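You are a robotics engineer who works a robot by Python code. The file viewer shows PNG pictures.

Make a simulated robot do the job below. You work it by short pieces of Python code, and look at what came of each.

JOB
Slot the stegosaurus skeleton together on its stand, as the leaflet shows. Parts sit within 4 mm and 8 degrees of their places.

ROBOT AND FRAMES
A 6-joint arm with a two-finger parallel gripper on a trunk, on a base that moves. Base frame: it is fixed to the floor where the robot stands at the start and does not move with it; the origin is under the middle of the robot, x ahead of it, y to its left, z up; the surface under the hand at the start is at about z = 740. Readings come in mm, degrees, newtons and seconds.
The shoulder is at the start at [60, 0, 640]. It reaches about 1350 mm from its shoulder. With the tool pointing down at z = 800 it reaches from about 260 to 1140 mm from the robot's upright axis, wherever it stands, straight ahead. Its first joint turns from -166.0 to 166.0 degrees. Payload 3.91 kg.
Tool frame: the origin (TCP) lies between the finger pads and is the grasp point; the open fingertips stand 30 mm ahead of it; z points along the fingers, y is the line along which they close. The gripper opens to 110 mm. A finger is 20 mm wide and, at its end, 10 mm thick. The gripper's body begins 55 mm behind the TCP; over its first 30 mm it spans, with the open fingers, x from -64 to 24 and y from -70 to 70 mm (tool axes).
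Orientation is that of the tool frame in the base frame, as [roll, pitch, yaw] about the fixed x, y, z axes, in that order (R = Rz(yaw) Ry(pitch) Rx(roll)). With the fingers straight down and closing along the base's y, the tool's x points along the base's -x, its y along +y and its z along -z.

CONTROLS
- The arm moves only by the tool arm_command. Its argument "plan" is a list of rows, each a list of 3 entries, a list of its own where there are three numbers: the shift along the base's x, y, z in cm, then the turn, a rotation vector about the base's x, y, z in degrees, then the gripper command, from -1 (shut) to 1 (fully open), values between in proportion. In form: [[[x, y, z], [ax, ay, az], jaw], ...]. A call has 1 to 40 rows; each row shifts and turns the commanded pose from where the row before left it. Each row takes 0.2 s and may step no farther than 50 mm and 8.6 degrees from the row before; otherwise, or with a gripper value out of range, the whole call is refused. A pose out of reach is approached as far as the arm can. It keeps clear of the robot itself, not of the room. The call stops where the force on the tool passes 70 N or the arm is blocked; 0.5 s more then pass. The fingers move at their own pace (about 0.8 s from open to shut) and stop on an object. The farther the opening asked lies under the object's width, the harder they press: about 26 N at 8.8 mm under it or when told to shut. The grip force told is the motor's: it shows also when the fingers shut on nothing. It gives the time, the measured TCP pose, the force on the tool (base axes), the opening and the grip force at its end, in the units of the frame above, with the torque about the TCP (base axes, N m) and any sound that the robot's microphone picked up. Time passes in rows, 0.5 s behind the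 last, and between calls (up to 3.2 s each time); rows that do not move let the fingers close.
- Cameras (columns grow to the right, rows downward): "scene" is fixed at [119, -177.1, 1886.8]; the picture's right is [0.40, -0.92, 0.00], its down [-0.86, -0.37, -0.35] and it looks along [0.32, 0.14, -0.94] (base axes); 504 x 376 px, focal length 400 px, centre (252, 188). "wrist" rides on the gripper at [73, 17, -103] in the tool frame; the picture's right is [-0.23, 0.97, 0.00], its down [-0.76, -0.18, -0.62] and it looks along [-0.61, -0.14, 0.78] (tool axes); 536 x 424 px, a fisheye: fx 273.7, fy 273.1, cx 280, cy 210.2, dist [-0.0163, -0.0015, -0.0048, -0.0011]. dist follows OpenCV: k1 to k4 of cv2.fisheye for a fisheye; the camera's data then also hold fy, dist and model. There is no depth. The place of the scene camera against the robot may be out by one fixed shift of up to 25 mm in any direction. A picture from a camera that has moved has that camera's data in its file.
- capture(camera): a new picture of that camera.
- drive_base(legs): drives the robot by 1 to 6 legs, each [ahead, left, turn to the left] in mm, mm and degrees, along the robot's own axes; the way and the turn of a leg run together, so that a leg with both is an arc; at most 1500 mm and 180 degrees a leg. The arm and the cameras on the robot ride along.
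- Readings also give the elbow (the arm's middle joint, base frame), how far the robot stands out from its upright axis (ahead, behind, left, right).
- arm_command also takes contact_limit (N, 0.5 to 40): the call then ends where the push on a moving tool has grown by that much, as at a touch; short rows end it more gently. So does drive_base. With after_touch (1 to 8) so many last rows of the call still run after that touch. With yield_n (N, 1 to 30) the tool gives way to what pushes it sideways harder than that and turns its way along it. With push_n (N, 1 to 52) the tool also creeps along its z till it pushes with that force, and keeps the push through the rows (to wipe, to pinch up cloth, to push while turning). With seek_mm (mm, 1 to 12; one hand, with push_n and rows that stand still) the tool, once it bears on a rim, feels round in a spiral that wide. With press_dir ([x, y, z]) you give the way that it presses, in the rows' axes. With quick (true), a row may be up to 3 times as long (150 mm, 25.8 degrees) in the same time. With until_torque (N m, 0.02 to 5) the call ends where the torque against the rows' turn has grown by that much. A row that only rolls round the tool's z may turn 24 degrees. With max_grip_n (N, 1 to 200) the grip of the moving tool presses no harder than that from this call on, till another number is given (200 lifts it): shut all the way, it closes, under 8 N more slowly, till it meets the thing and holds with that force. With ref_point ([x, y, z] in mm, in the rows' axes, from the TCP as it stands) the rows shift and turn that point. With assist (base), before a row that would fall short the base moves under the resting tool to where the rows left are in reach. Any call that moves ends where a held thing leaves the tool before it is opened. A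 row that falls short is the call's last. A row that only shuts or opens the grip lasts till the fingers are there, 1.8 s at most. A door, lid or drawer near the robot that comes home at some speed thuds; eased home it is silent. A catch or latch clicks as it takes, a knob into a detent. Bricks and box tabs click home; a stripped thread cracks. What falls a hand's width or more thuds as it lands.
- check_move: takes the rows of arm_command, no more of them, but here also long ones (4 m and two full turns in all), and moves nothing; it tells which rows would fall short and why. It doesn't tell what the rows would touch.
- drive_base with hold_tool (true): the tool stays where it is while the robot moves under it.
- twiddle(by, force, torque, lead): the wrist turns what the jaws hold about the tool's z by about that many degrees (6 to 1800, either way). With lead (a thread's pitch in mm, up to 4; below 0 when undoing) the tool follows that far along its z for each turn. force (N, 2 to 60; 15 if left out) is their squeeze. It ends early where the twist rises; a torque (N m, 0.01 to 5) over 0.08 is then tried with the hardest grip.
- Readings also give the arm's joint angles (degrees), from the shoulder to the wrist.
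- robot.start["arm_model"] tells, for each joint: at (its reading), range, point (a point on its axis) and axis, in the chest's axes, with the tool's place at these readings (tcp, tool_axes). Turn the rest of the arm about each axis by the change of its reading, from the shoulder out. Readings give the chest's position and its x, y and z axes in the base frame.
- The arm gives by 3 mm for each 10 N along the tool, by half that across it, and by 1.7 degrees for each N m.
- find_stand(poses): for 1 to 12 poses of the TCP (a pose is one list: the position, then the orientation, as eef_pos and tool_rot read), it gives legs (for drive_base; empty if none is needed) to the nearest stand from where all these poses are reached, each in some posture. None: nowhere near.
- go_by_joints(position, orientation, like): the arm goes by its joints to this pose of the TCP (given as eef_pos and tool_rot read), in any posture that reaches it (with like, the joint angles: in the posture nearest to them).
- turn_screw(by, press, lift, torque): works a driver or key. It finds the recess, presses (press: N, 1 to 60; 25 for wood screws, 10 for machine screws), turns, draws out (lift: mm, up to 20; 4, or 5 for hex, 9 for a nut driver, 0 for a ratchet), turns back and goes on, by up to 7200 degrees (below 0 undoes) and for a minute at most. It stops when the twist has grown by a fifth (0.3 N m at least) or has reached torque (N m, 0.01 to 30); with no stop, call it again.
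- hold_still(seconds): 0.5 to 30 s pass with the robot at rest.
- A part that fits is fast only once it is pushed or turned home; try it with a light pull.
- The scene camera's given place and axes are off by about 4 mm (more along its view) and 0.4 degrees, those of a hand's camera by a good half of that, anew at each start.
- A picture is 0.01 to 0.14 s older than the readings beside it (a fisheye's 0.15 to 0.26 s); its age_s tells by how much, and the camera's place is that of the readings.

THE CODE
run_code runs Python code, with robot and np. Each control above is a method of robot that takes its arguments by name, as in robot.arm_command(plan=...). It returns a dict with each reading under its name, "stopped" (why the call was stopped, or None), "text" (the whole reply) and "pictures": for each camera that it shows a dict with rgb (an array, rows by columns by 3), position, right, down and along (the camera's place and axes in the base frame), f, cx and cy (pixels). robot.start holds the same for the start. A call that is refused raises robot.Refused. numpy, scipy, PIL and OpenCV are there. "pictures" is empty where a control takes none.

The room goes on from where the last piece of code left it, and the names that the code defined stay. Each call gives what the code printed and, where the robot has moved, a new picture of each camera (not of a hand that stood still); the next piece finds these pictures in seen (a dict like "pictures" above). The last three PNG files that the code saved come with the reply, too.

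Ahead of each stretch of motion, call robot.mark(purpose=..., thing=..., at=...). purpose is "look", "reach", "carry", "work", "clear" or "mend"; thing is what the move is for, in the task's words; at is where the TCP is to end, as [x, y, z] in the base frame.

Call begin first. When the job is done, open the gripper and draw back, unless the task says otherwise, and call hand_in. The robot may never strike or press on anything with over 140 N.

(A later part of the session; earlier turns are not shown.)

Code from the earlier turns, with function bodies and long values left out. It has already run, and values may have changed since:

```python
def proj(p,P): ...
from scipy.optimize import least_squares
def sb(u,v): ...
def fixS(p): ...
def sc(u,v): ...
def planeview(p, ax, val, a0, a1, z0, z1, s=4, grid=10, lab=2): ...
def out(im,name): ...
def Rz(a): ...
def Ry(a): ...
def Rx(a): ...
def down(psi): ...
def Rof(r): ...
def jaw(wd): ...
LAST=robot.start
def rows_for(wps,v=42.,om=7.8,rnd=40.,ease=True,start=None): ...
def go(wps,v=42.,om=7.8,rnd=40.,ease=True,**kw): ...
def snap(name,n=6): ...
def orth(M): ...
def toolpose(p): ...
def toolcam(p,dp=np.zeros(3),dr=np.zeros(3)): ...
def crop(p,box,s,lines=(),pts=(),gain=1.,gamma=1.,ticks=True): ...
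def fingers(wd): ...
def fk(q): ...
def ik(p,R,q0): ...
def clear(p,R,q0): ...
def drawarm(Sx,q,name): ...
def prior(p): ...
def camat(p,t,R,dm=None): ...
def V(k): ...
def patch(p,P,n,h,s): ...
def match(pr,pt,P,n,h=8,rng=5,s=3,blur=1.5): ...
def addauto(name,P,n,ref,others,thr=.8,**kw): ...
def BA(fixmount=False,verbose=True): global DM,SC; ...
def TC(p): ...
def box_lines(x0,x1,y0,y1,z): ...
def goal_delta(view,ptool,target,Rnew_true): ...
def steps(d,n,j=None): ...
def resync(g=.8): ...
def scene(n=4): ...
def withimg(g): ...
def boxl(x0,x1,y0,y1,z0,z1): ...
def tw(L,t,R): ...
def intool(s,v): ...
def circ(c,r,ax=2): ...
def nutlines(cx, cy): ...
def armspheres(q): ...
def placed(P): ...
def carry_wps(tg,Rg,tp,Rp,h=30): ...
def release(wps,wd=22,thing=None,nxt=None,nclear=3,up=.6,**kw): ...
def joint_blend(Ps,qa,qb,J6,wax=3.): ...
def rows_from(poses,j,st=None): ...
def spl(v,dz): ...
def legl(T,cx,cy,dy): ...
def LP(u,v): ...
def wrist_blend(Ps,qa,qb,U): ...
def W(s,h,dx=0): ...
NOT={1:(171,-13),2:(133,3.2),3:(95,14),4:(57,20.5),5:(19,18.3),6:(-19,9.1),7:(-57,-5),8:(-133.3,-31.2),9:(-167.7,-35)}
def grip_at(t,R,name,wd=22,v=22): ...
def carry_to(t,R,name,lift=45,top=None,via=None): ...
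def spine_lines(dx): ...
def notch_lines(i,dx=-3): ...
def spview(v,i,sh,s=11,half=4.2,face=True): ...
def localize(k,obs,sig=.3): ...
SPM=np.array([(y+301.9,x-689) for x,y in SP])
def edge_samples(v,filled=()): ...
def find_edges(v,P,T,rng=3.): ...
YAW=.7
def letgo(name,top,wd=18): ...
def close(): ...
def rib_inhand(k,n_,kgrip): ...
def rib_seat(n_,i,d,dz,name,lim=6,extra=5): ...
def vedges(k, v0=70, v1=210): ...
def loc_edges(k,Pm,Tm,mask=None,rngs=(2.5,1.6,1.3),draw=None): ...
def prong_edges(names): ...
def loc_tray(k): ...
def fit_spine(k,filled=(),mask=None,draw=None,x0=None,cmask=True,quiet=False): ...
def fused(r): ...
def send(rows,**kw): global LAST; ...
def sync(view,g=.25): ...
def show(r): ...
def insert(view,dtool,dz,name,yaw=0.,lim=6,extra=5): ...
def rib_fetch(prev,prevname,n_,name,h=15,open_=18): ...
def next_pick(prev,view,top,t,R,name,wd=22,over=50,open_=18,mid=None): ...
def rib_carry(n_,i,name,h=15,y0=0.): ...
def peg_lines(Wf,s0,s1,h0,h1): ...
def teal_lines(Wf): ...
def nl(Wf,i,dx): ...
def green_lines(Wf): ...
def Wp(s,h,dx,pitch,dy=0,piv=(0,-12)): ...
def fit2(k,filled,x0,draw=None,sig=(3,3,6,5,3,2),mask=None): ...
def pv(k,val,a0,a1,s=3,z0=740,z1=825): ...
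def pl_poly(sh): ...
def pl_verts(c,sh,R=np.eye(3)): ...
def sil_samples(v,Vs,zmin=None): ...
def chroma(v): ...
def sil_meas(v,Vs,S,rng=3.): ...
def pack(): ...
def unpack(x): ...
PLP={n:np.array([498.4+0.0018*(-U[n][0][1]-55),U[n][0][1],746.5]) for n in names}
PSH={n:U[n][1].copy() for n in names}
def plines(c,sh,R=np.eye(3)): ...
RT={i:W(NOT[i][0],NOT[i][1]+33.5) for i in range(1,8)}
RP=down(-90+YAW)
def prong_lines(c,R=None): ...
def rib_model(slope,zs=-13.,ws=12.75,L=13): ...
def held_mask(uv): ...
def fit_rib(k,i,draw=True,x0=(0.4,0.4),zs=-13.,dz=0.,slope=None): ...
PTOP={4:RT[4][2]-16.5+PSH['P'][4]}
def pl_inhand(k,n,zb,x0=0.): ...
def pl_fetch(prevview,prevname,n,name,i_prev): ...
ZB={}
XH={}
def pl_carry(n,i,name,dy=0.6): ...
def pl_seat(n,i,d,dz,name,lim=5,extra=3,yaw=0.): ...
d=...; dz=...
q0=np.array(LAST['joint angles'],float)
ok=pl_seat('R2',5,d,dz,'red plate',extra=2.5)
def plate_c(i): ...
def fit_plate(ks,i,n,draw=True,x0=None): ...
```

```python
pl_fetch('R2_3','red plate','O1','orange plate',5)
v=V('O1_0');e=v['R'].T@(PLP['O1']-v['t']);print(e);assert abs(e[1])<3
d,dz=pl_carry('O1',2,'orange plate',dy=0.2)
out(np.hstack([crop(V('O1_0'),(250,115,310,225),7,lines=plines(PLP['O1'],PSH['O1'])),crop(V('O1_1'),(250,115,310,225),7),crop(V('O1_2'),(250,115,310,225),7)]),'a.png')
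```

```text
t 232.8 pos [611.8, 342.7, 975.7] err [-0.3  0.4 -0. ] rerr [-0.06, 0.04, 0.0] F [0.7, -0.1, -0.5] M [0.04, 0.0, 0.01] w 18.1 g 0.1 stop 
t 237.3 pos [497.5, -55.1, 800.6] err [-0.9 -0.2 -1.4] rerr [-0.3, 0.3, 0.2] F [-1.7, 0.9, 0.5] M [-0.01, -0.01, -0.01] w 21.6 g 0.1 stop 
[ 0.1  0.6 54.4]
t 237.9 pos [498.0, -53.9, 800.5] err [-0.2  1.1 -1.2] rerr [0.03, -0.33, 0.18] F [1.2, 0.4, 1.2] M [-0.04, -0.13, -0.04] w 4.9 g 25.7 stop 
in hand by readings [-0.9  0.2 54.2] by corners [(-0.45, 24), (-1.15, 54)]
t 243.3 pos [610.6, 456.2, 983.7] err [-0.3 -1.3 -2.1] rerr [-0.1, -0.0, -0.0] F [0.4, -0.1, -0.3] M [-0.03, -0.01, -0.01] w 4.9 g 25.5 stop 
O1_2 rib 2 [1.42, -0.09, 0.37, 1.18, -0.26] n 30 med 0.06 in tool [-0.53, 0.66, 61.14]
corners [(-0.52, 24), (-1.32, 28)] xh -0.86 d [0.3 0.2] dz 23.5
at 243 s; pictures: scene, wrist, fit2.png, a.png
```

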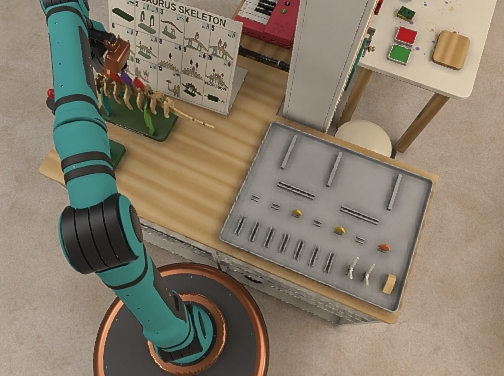

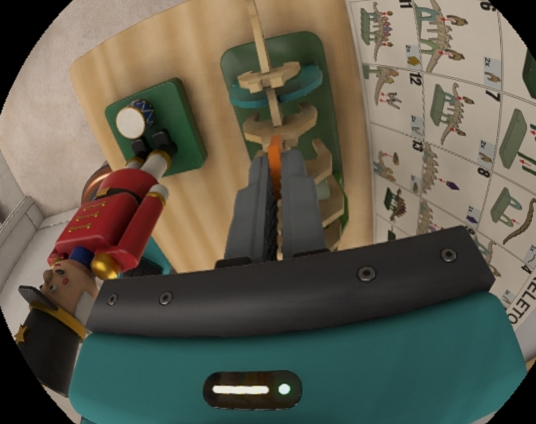

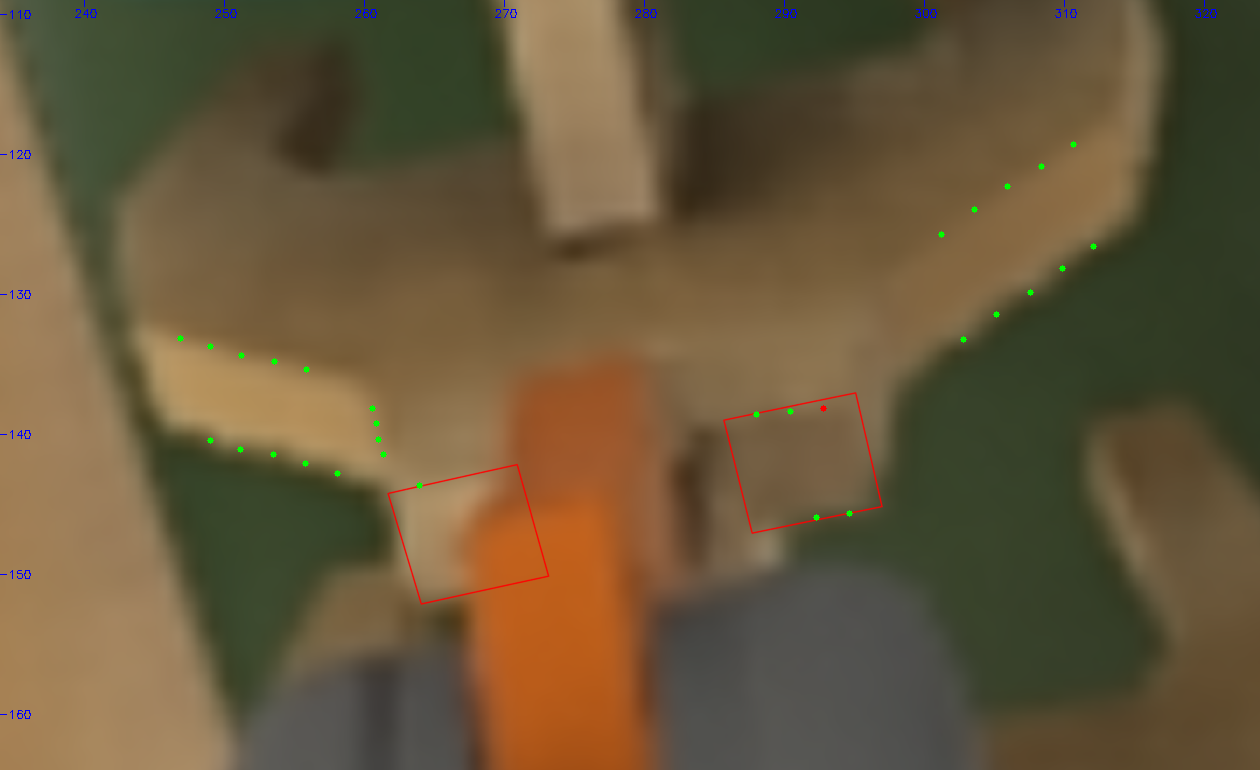

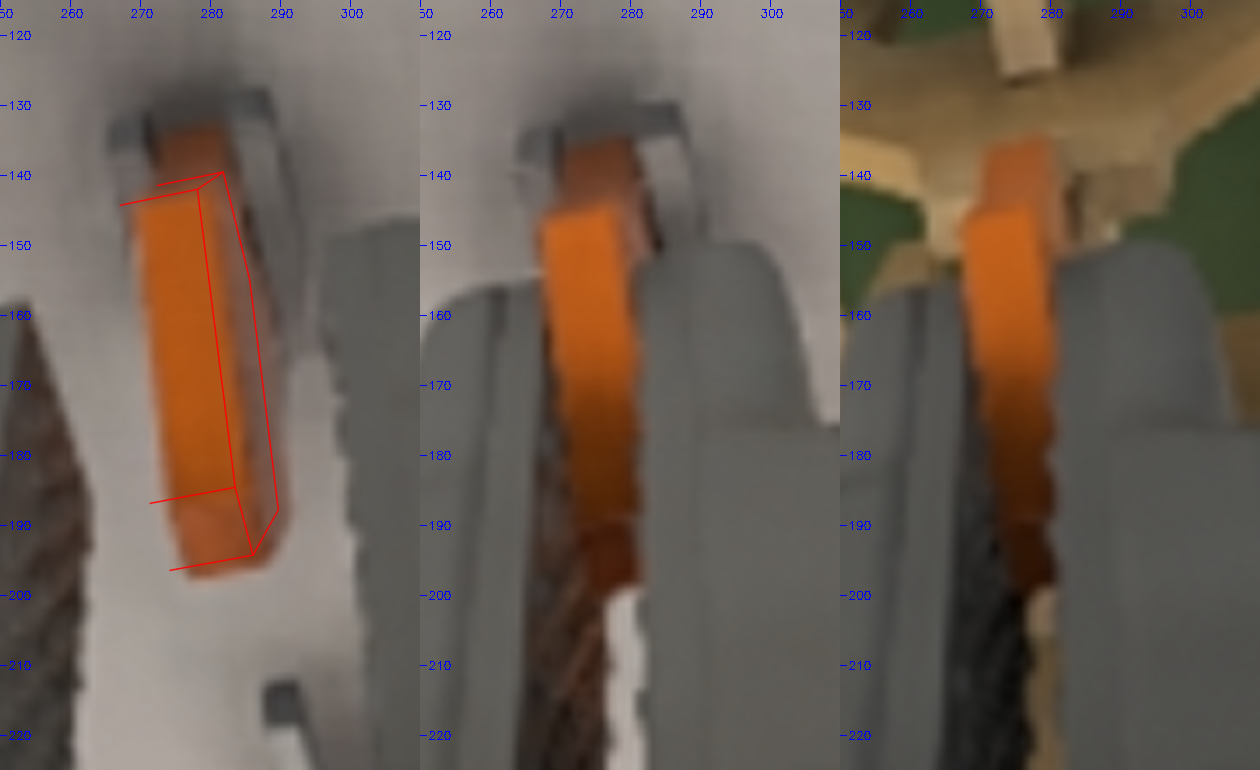

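```python
def pl_seat(n,i,d,dz,name,lim=5,extra=3,yaw=0.):
    r=insert(n+'_2',(d[0]-.25,d[1]),dz,name,yaw=yaw,lim=lim,extra=extra)
    snap(n+'_3',4);x,ct=fit_rib(n+'_3',i,draw=False);dep=ZB[n]-ct[2]
    o=pl_inhand(n+'_3',n,ZB[n],XH[n]);print('depth in rib',round(dep,1),'offset',round(ct[0]-XH[n],2),round(ct[1]-.5,2),'corners',o)
    PTOP[i]=RT[i][2]-16.5+PSH[n][4]
    return 14.5<dep<18.8 and abs(ct[0]-XH[n]-.3)<1.2 and abs(ct[1]-.5)<1.3 and min(abs(o[1][0]-XH[n]),abs(o[0][0]-XH[n]))<.7
ok=pl_seat('O1',2,d,dz,'orange plate',extra=2.5)
out(crop(V('O1_3'),(215,90,335,190),8),'a.png')
if ok:
    pl_fetch('O1_3','orange plate','O2','orange plate',2)
    v=V('O2_0');e=v['R'].T@(PLP['O2']-v['t']);print(e);assert abs(e[1])<3
    d,dz=pl_carry('O2',6,'orange plate',dy=0.)
```

```text
t 246.3 pos [611.4, 457.3, 959.5] err [0.2 0.2 0.5] rerr [-0.05, -0.01, 0.01] F [0.3, 0.4, 2.1] M [-0.02, 0.06, 0.01] w 4.9 g 26.4 stop stopped in row 11:
went down 24.7 of 23.5 lateral [ 0.3 -0.3]
O1_3 rib 2 [2.15, 1.46, 1.01, 1.13, -0.08] n 22 med 0.07 in tool [0.23, 0.39, 36.7]
depth in rib 17.5 offset 1.09 -0.11 corners [(-0.46, 68), (-1.16, 37)]
t 247.9 pos [611.1, 457.2, 960.4] err [-0.3 -0.1  0.7] rerr [-0.13, 0.08, 0.01] F [-0.2, -0.5, -1.0] M [0.03, 0.0, 0.01] w 17.9 g 0.0 stop 
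t 254.8 pos [499.8, -450.4, 802.5] err [0.7 0.6 0.5] rerr [-0.2, -0.1, 0.2] F [0.1, -0.3, -0.5] M [-0.01, 0.0, 0.03] w 22.1 g 0.0 stop 
[-0.4 -1.4 56.6]
t 255.3 pos [499.9, -450.3, 803.0] err [0.6 0.6 0.9] rerr [-0.08, 0.11, 0.08] F [-2.3, 0.3, -0.5] M [-0.02, 0.04, -0.01] w 5.1 g 26.2 stop 
in hand by readings [-0.4 -1.2 57.3] by corners [(-0.27, 25), (-0.27, 37)]
t 261.2 pos [612.2, 305.2, 996.2] err [-0.5  0.4  1.4] rerr [-0.1, 0.2, -0.0] F [-0.3, -0.3, 1.1] M [-0.01, -0.01, 0.0] w 5.0 g 26.1 stop 
O2_2 rib 6 [1.49, 0.34, 0.06, 1.2, -0.18] n 36 med 0.07 in tool [-0.1, 1.25, 67.77]
corners [(-0.4, 24), (2.0, 27)] xh 0.14 d [-0.2  0.8] dz 27.0
at 261 s; pictures: scene, wrist, a.png, fit6.png
```

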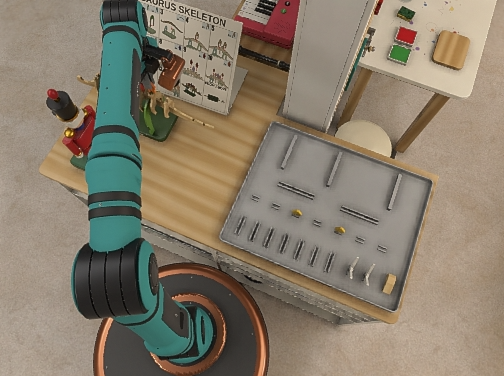

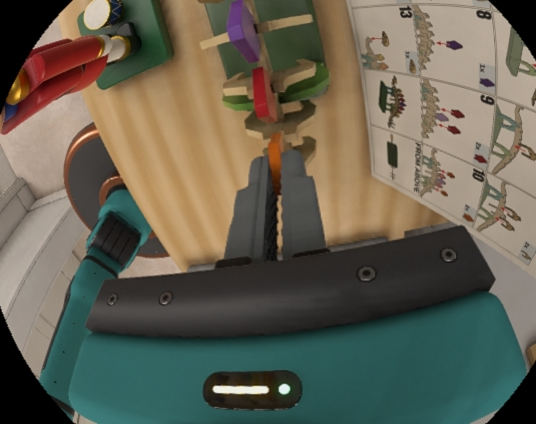

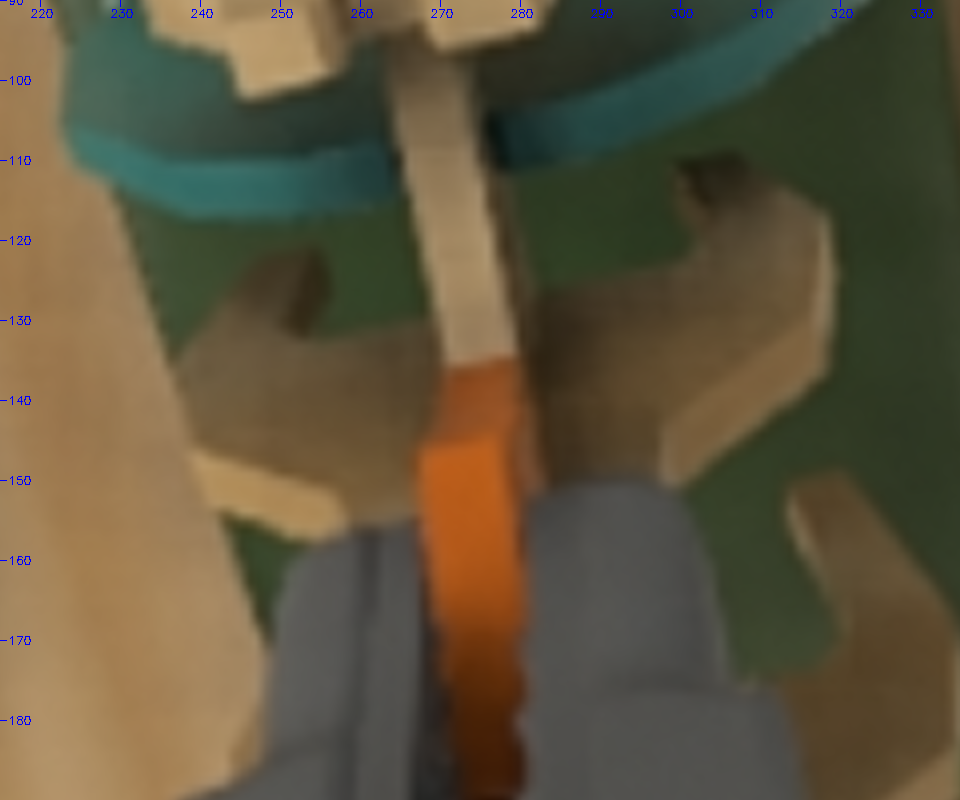

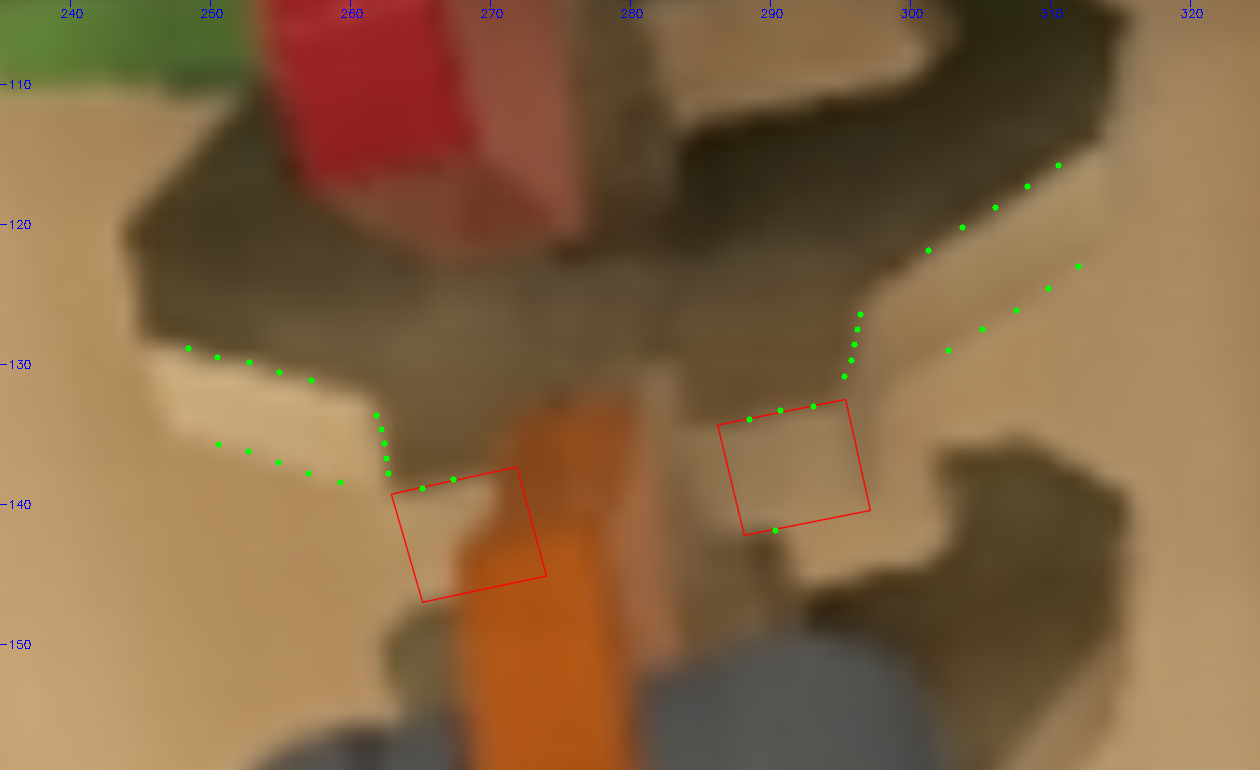

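```python
XH['O2']=-.33
ok=pl_seat('O2',6,(0.0,0.75),dz-.3,'orange plate',lim=3,extra=0.3)
out(crop(V('O2_3'),(215,90,335,190),8),'a.png')
s=scene();print(proj(s,W(NOT[9][0],NOT[9][1]+7.5)))
out(crop(s,(150,95,230,145),12,lines=[np.array([W(*SPM[i]) for i in range(19,28)])]),'b.png')
```

```text
t 263.4 pos [614.8, 304.5, 971.8] err [ 1.4 -0.3  2. ] rerr [-0.05, 0.09, -0.01] F [0.1, -0.7, -0.9] M [0.03, 0.01, -0.05] w 5.0 g 26.3 stop 
went down 25.0 of 26.7 lateral [ 0.7 -0.1]
O2_3 rib 6 [0.94, 0.57, -0.34, 1.22, -0.2] n 24 med 0.16 in tool [0.26, -1.9, 43.6]
depth in rib 13.7 offset 0.59 -2.4 corners [(-0.23, 18), (-0.73, 24)]
[203.7 123.5]
at 263 s; pictures: scene, wrist, a.png, b.png
```

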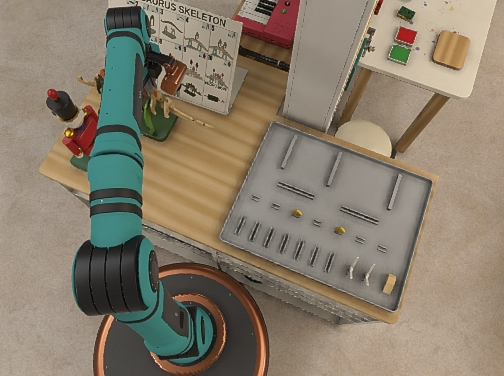

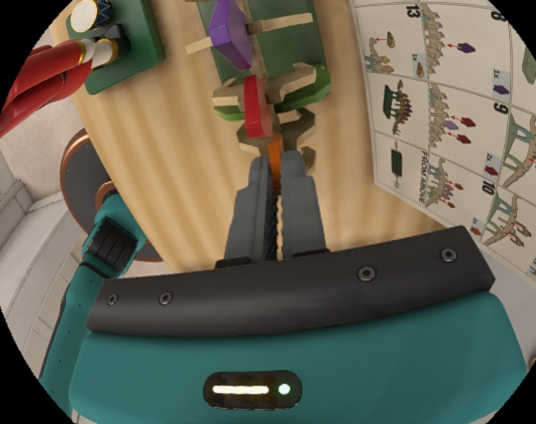

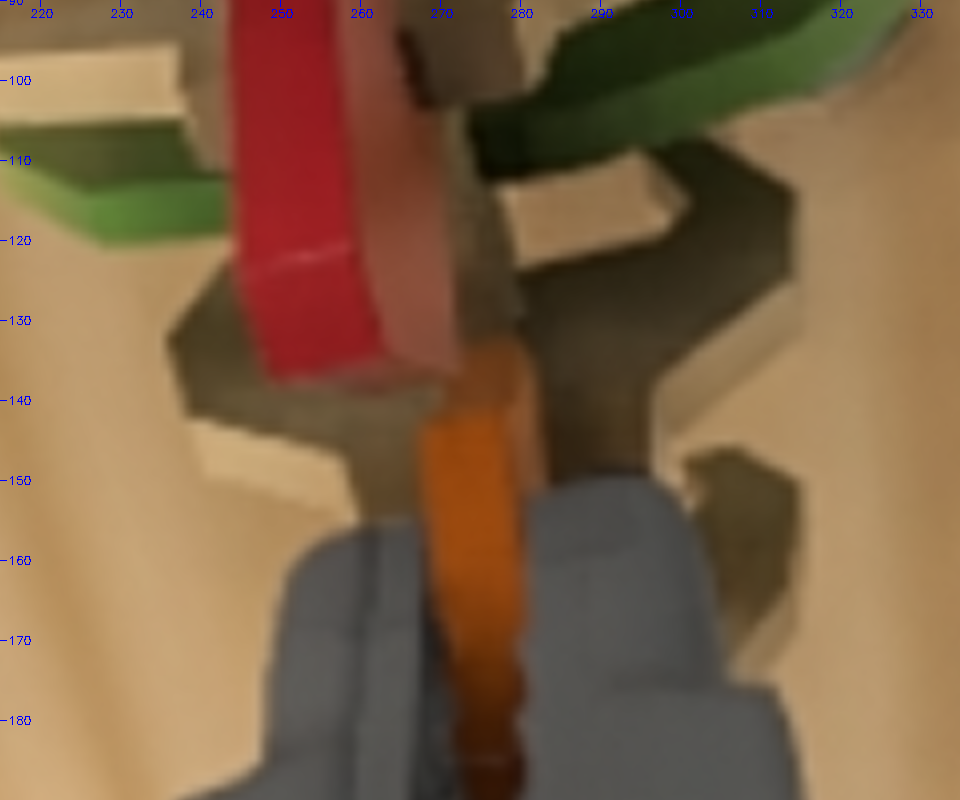

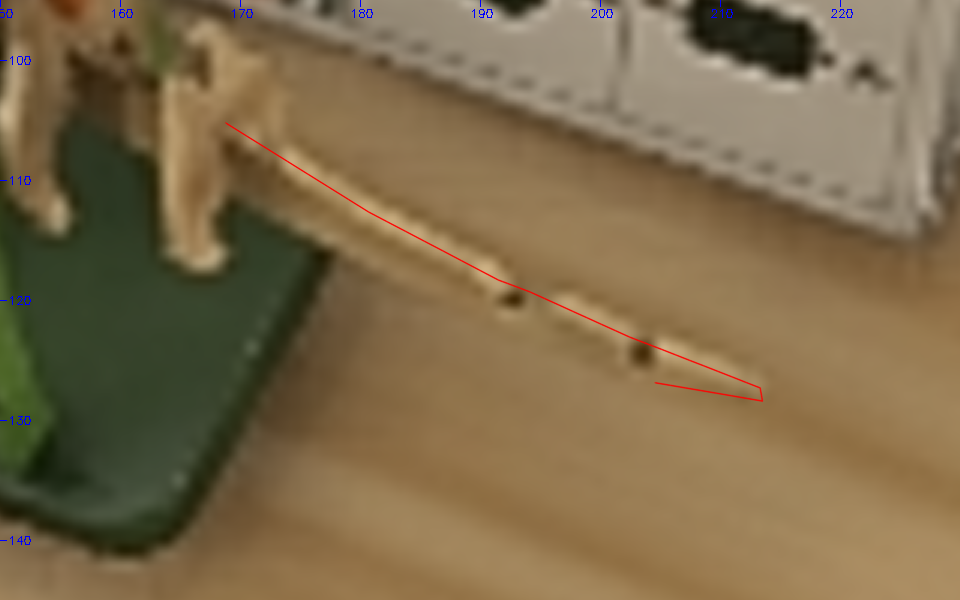

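```python
x,ct=fit_rib('O2_3',6,x0=(3.2,.5));print(ZB['O2']-ct[2])
assert abs(ct[1]-.5)<1
_letgo=letgo
def letgo(name,top,wd=18):
    global PRE
    rows,st=_letgo(name,top,wd)
    if PRE is not None:
        rows=steps(PRE,2,-1)+rows;st['p']=st['p']+PRE;PRE=None
    return rows,st
PRE=np.array([-.4,0,-1.8])
pl_fetch('O2_3','orange plate','Y1','yellow plate',6)
v=V('Y1_0');e=v['R'].T@(PLP['Y1']-v['t']);print(e);assert abs(e[1])<3
d,dz=pl_carry('Y1',1,'yellow plate',dy=0.4)
out(np.hstack([crop(V('Y1_0'),(250,115,310,225),7,lines=plines(PLP['Y1'],PSH['Y1'])),crop(V('Y1_1'),(250,115,310,225),7),crop(V('Y1_2'),(250,115,310,225),7)]),'a.png')
```

```text
O2_3 rib 6 [3.27, 0.72, 3.24, 1.17, -0.18] n 31 med 0.18 in tool [0.39, 0.43, 43.59]
13.692511469463916
t 264.5 pos [614.0, 304.6, 969.6] err [ 0.6 -0.2  0.4] rerr [-0.11, -0.07, 0.11] F [0.6, -0.3, 0.1] M [0.01, 0.0, 0.01] w 17.7 g 0.0 stop 
t 269.4 pos [498.7, -188.3, 804.5] err [ 0.1 -1.4  2.5] rerr [-0.2, -0.1, 0.3] F [1.3, -0.1, 0.0] M [0.04, -0.01, -0.01] w 21.8 g 0.0 stop 
[ 1.2 -0.9 58.4]
t 270.0 pos [499.0, -187.8, 804.4] err [ 0.4 -0.6  1.9] rerr [-0.18, 0.01, 0.27] F [-0.8, -0.8, 0.6] M [0.01, 0.02, -0.01] w 5.1 g 26.7 stop 
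in hand by readings [ 0.6 -1.1 58.3] by corners [(-0.77, 22), (-0.67, 49)]
t 275.9 pos [611.6, 495.5, 970.8] err [ 1.2  0.2 -2.9] rerr [0.0, -0.3, -0.0] F [0.2, 0.1, 0.0] M [0.02, -0.01, 0.0] w 5.1 g 26.0 stop 
Y1_2 rib 1 [1.34, -1.0, 0.41, 1.77, -0.29] n 23 med 0.21 in tool [-1.49, -1.69, 64.86]
corners [(2.51, 26), (-0.99, 21)] xh 0.24 d [-1.7 -2.2] dz 23.1
at 276 s; pictures: scene, wrist, fit6.png, fit1.png, a.png
```

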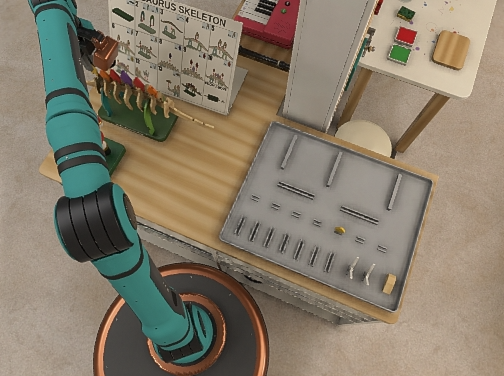

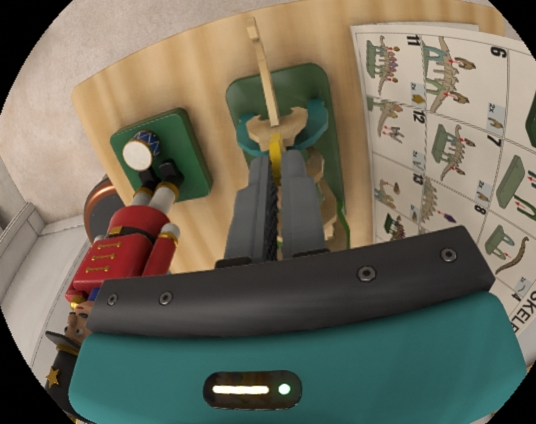

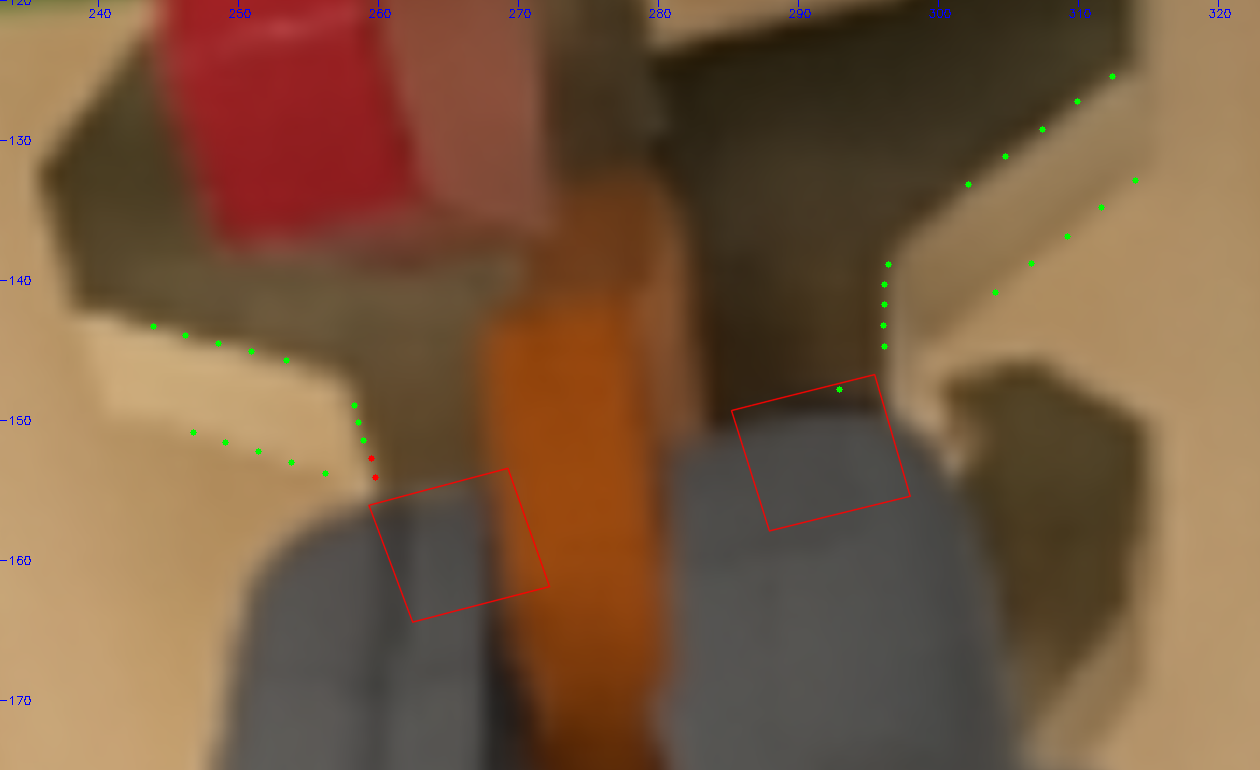

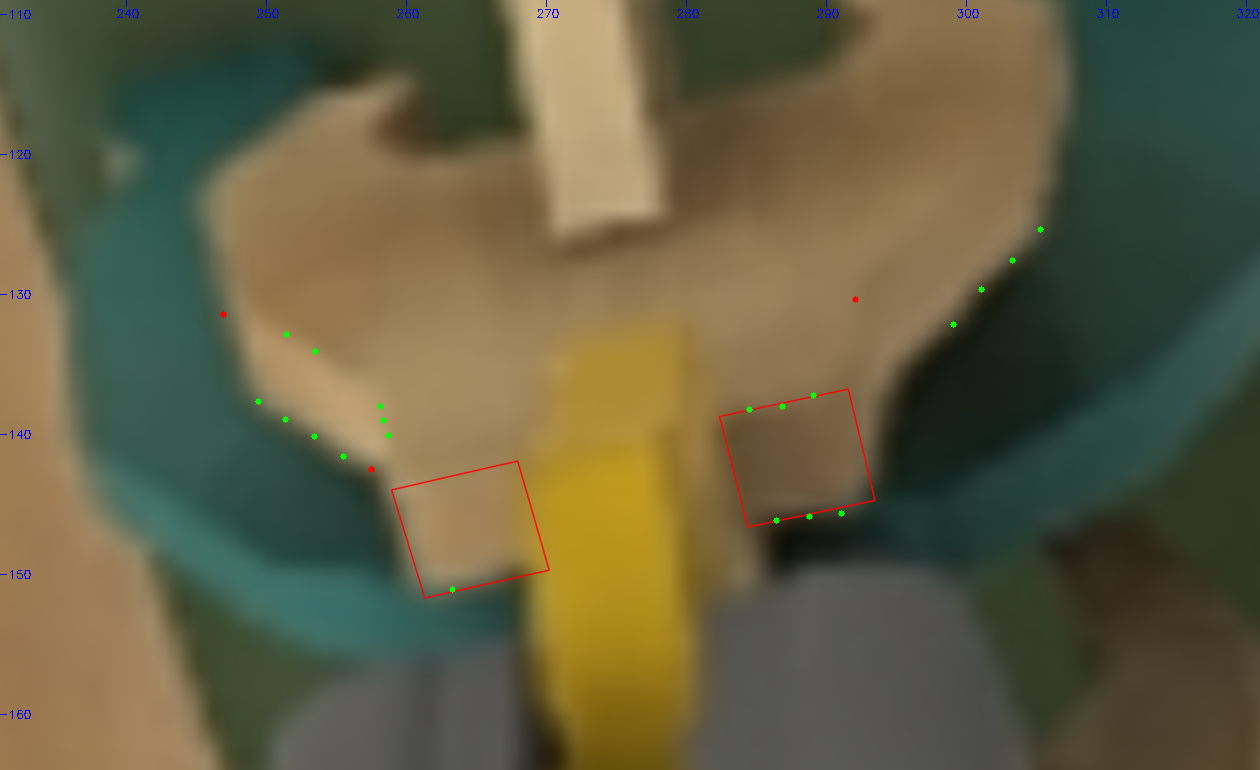

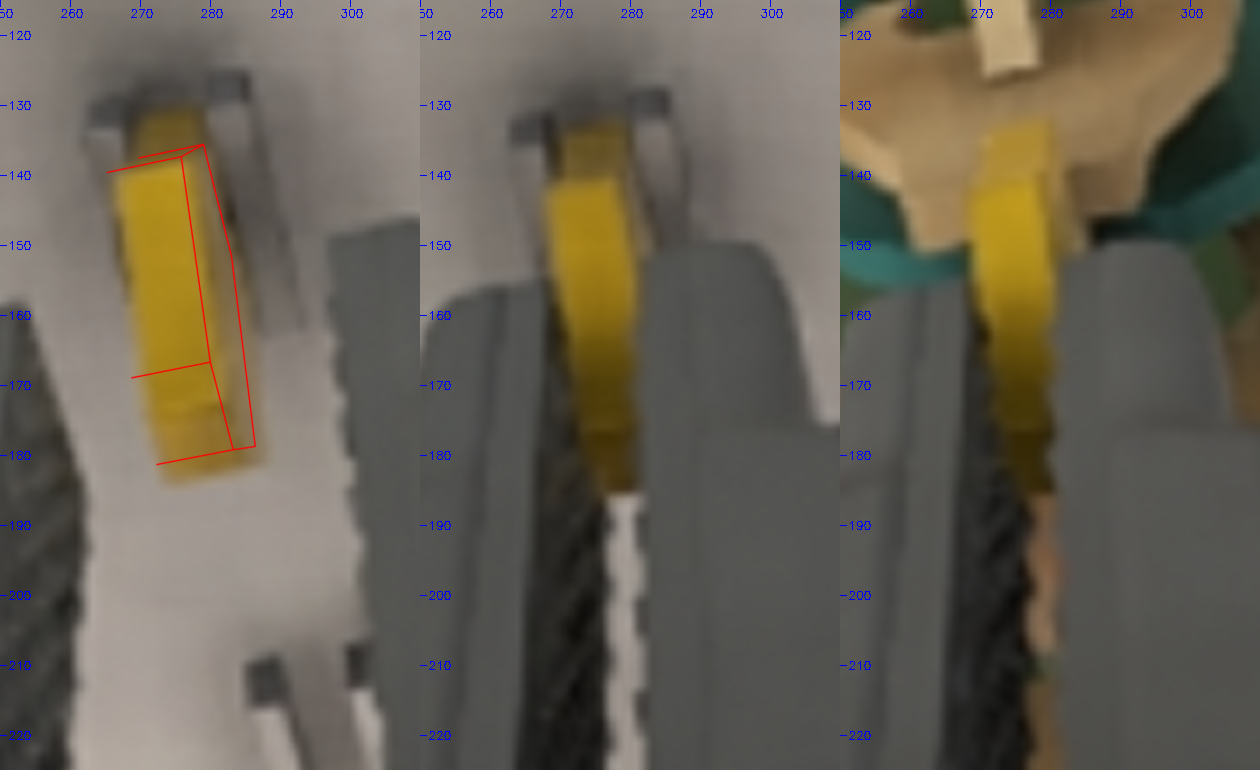

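```python
XH['Y1']=-.55
def pl_seat(n,i,d,dz,name,lim=5,extra=3,yaw=0.):
    r=insert(n+'_2',(d[0]-.25,d[1]),dz,name,yaw=yaw,lim=lim,extra=extra)
    snap(n+'_3',4);v=V(n+'_3');g=v['t']+v['R']@np.array([XH[n]+.5,.5,39])-RT[i]
    x,ct=fit_rib(n+'_3',i,draw=True,x0=g[:2],slope=1.7 if i in(1,7) else None);dep=ZB[n]-ct[2]
    o=pl_inhand(n+'_3',n,ZB[n],XH[n]);print('depth in rib',round(dep,1),'offset',round(ct[0]-XH[n],2),round(ct[1]-.5,2),'corners',o)
    PTOP[i]=RT[i][2]-16.5+PSH[n][4]
    return 14.5<dep<18.8 and abs(ct[0]-XH[n]-.3)<1.2 and abs(ct[1]-.5)<1.3 and min(abs(o[1][0]-XH[n]),abs(o[0][0]-XH[n]))<.7
ok=pl_seat('Y1',1,(-.95,-2.15),dz,'yellow plate',lim=4,extra=1.5)
print(ok)
out(crop(V('Y1_3'),(215,0,335,190),6),'a.png')
```

```text
t 278.1 pos [611.6, 494.3, 947.7] err [1.2 0.4 0.5] rerr [0.04, -0.05, 0.02] F [-1.3, -0.2, 0.8] M [0.04, 0.03, -0.03] w 5.1 g 26.0 stop 
went down 24.1 of 23.1 lateral [-0.6 -1.4]
Y1_3 rib 1 [1.13, 0.79, -1.24, 1.76, 0.13] n 14 med 0.19 in tool [1.05, -0.46, 41.24]
depth in rib 17.0 offset 1.6 -0.96 corners [(-0.55, 42), (-1.05, 22)]
False
at 278 s; pictures: scene, wrist, fit1.png, a.png
```

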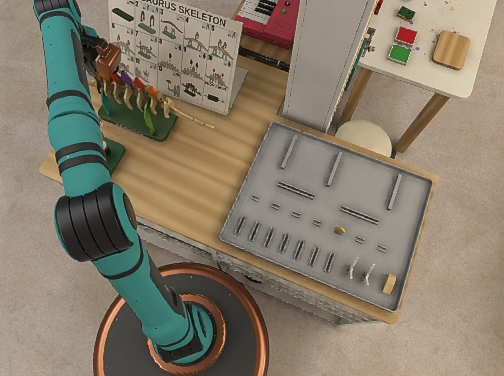

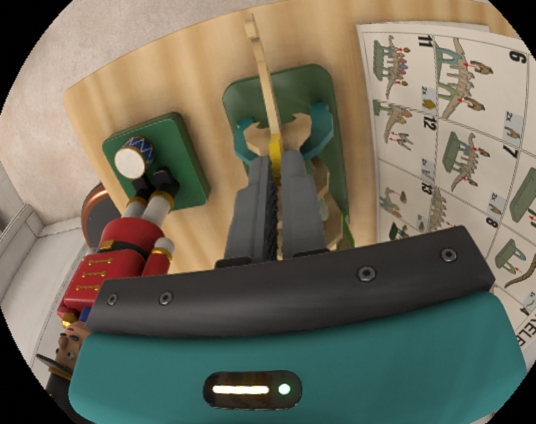

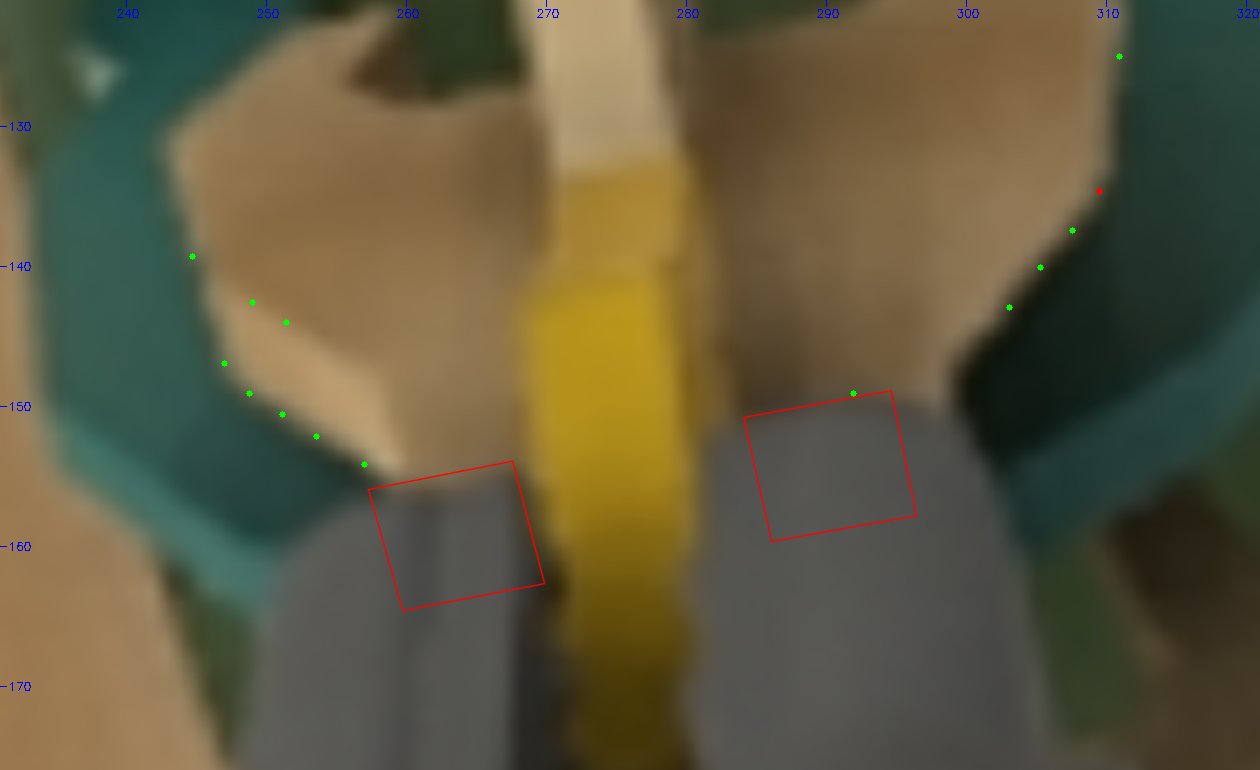

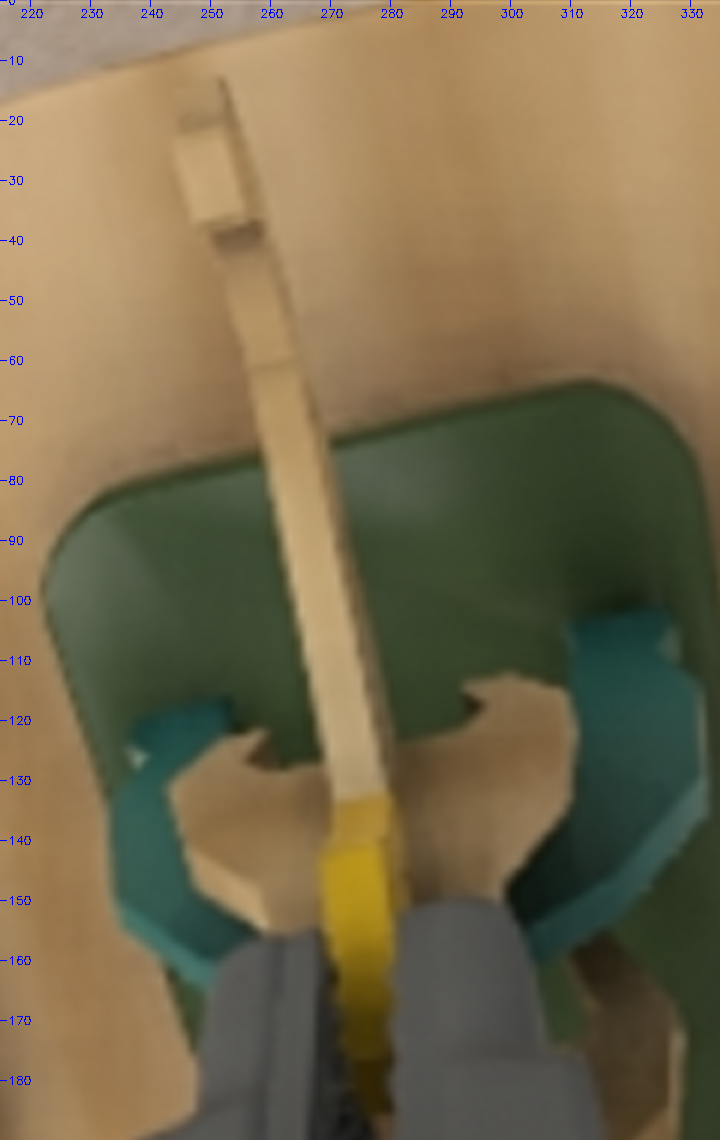

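```python
_rib_model=rib_model
RL=7.5
def rib_model(slope,zs=-13.): return _rib_model(slope,zs,12.75,RL)
x,ct=fit_rib('Y1_3',1,x0=(2.,0.),slope=1.6,draw=False);x,ct=fit_rib('Y1_2',1,x0=(1.3,-1.),slope=1.6,draw=False)
pl_fetch('Y1_3','yellow plate','Y2','yellow plate',1)
v=V('Y2_0');e=v['R'].T@(PLP['Y2']-v['t']);print(e);assert abs(e[1])<3
d,dz=pl_carry('Y2',7,'yellow plate',dy=0.4)
x,ct=fit_rib('Y2_2',7,slope=1.6,x0=(1.5,.4))
out(np.hstack([crop(V('Y2_0'),(250,115,310,225),7,lines=plines(PLP['Y2'],PSH['Y2'])),crop(V('Y2_1'),(250,115,310,225),7),crop(V('Y2_2'),(250,115,310,225),7)]),'a.png')
```

```text
Y1_3 rib 1 [2.44, 0.28, 2.83, 1.83, -0.12] n 24 med 0.18 in tool [0.53, 0.84, 41.25]
Y1_2 rib 1 [1.12, -0.98, -0.28, 1.85, -0.13] n 28 med 0.16 in tool [-1.47, -1.92, 64.86]
t 278.7 pos [612.0, 493.9, 947.9] err [ 1.4 -0.1 -0. ] rerr [0.05, -0.03, 0.03] F [-0.6, -0.4, -0.3] M [-0.01, 0.02, -0.05] w 17.8 g 0.0 stop 
t 285.3 pos [498.7, -318.0, 802.5] err [-0.2  1.   0.5] rerr [0.2, 0.1, 0.2] F [0.1, 0.4, 0.0] M [-0.02, 0.01, -0.04] w 21.5 g 0.0 stop 
[-1.5 -0.4 55.7]
t 285.9 pos [499.8, -316.9, 801.1] err [ 1.   1.9 -1. ] rerr [0.18, 0.09, 0.18] F [0.2, -0.9, 0.7] M [0.0, -0.01, -0.02] w 5.0 g 25.7 stop 
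in hand by readings [-2.3 -0.8 55. ] by corners [(-1.62, 24), (-1.52, 54)]
t 291.1 pos [614.3, 270.6, 978.4] err [1.1 1.9 0.1] rerr [-0.1, -0.0, -0.0] F [0.3, -0.2, 0.6] M [0.04, 0.03, -0.01] w 5.0 g 25.6 stop 
Y2_2 rib 7 [2.15, 0.19, 0.97, 1.77, -0.39] n 33 med 0.14 in tool [-3.94, -0.3, 63.62]
corners [(-1.46, 21), (-1.66, 50)] xh -1.67 d [-2.3 -0.8] dz 25.2
Y2_2 rib 7 [2.15, 0.11, 0.99, 1.83, -0.32] n 32 med 0.11 in tool [-4.02, -0.3, 63.62]
at 291 s; pictures: scene, wrist, fit7.png, a.png
```

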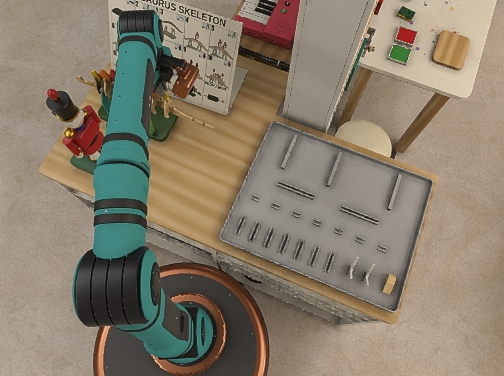

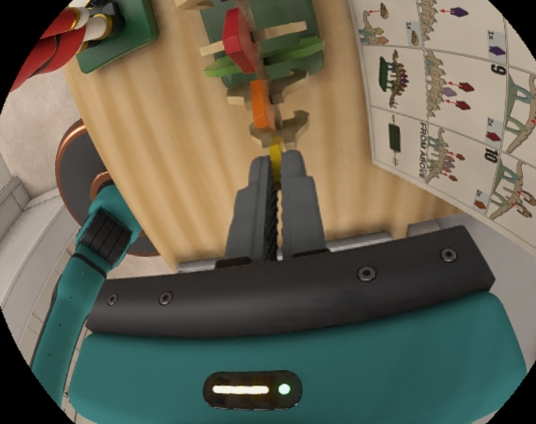

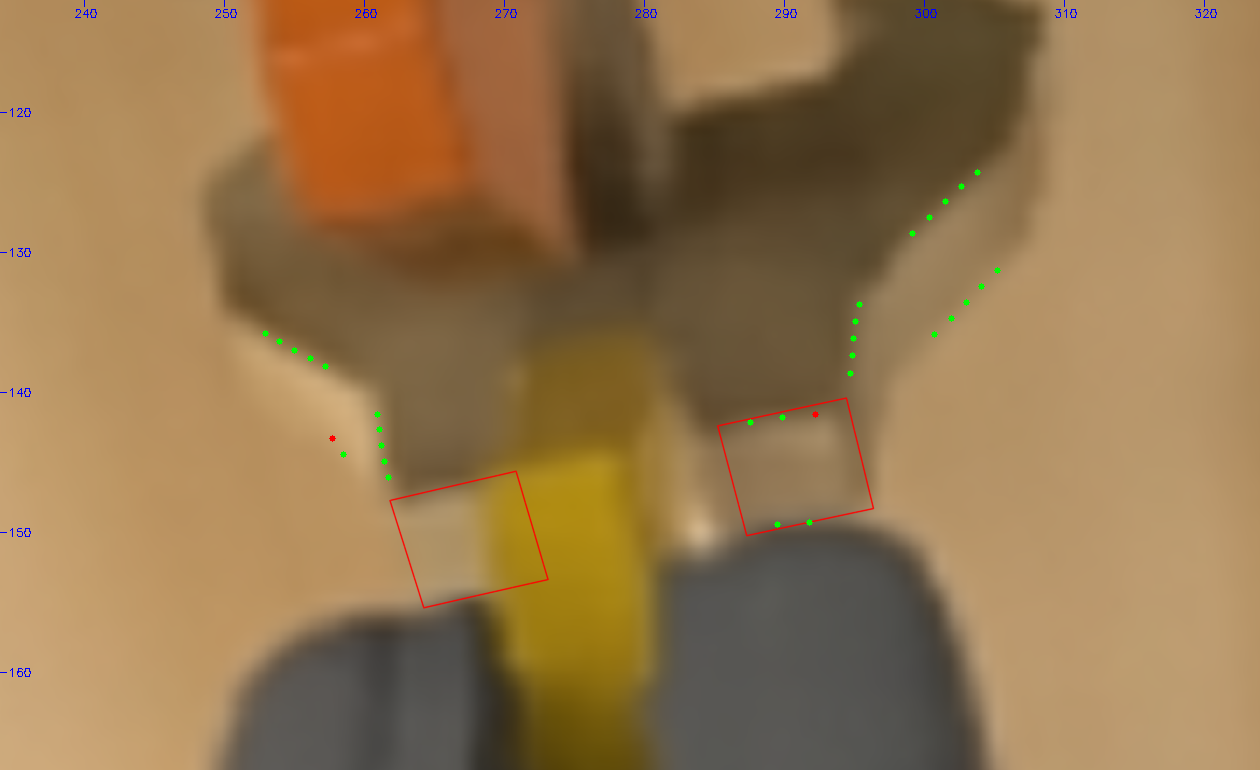

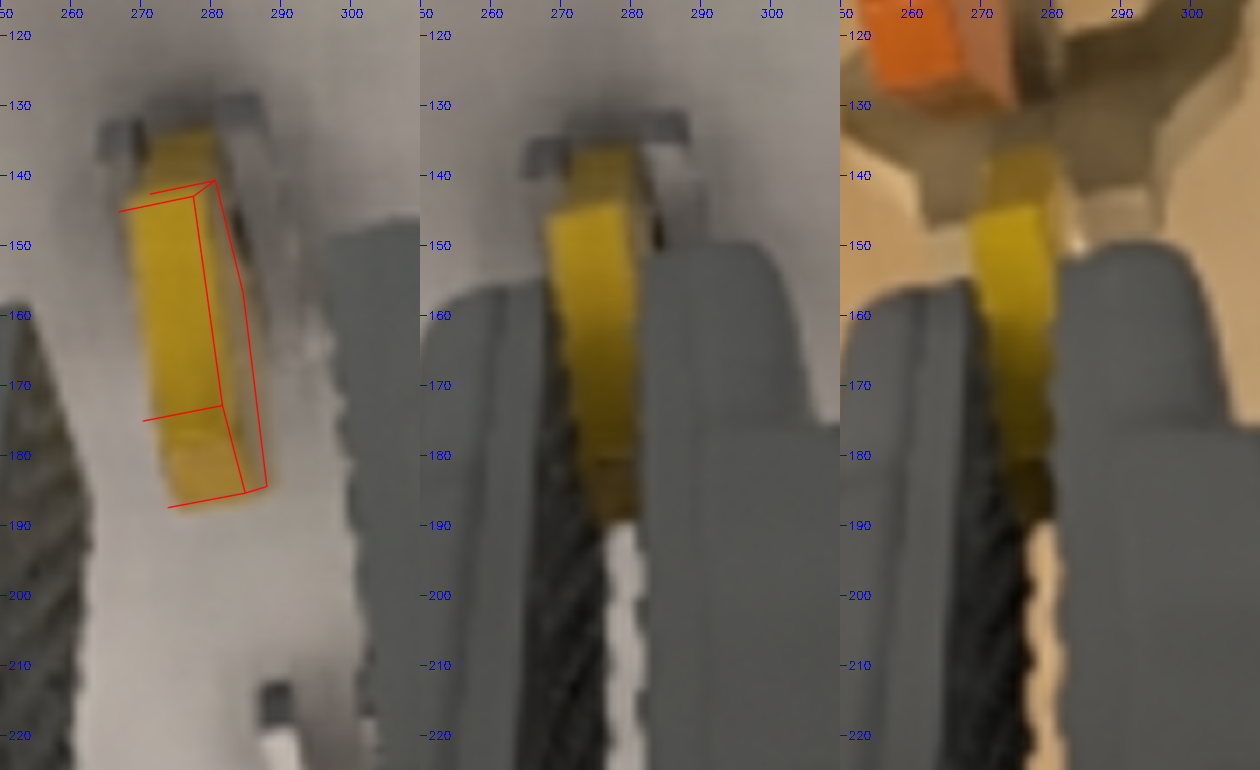

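```python
ok=pl_seat('Y2',7,(-2.35,-.8),dz-.8,'yellow plate',lim=3,extra=0.)
print(ok)
out(crop(V('Y2_3'),(215,0,335,190),6),'a.png')
s=scene()
out(crop(s,(150,95,230,145),12,lines=[np.array([W(*SPM[i]) for i in range(19,28)])]),'b.png')
```

```text
t 293.4 pos [613.7, 269.4, 954.6] err [-0.5  1.2  0.5] rerr [-0.03, 0.03, -0.01] F [-0.3, 0.5, -0.7] M [-0.02, -0.02, 0.01] w 5.0 g 25.9 stop 
went down 23.9 of 24.4 lateral [ 0.5 -1. ]
Y2_3 rib 7 [2.14, 1.65, 2.39, 1.84, -0.07] n 23 med 0.16 in tool [-0.98, 0.36, 40.14]
depth in rib 14.8 offset 0.69 -0.14 corners [(-1.47, 45), (-1.27, 28)]
True
at 293 s; pictures: scene, wrist, fit7.png, a.png, b.png
```

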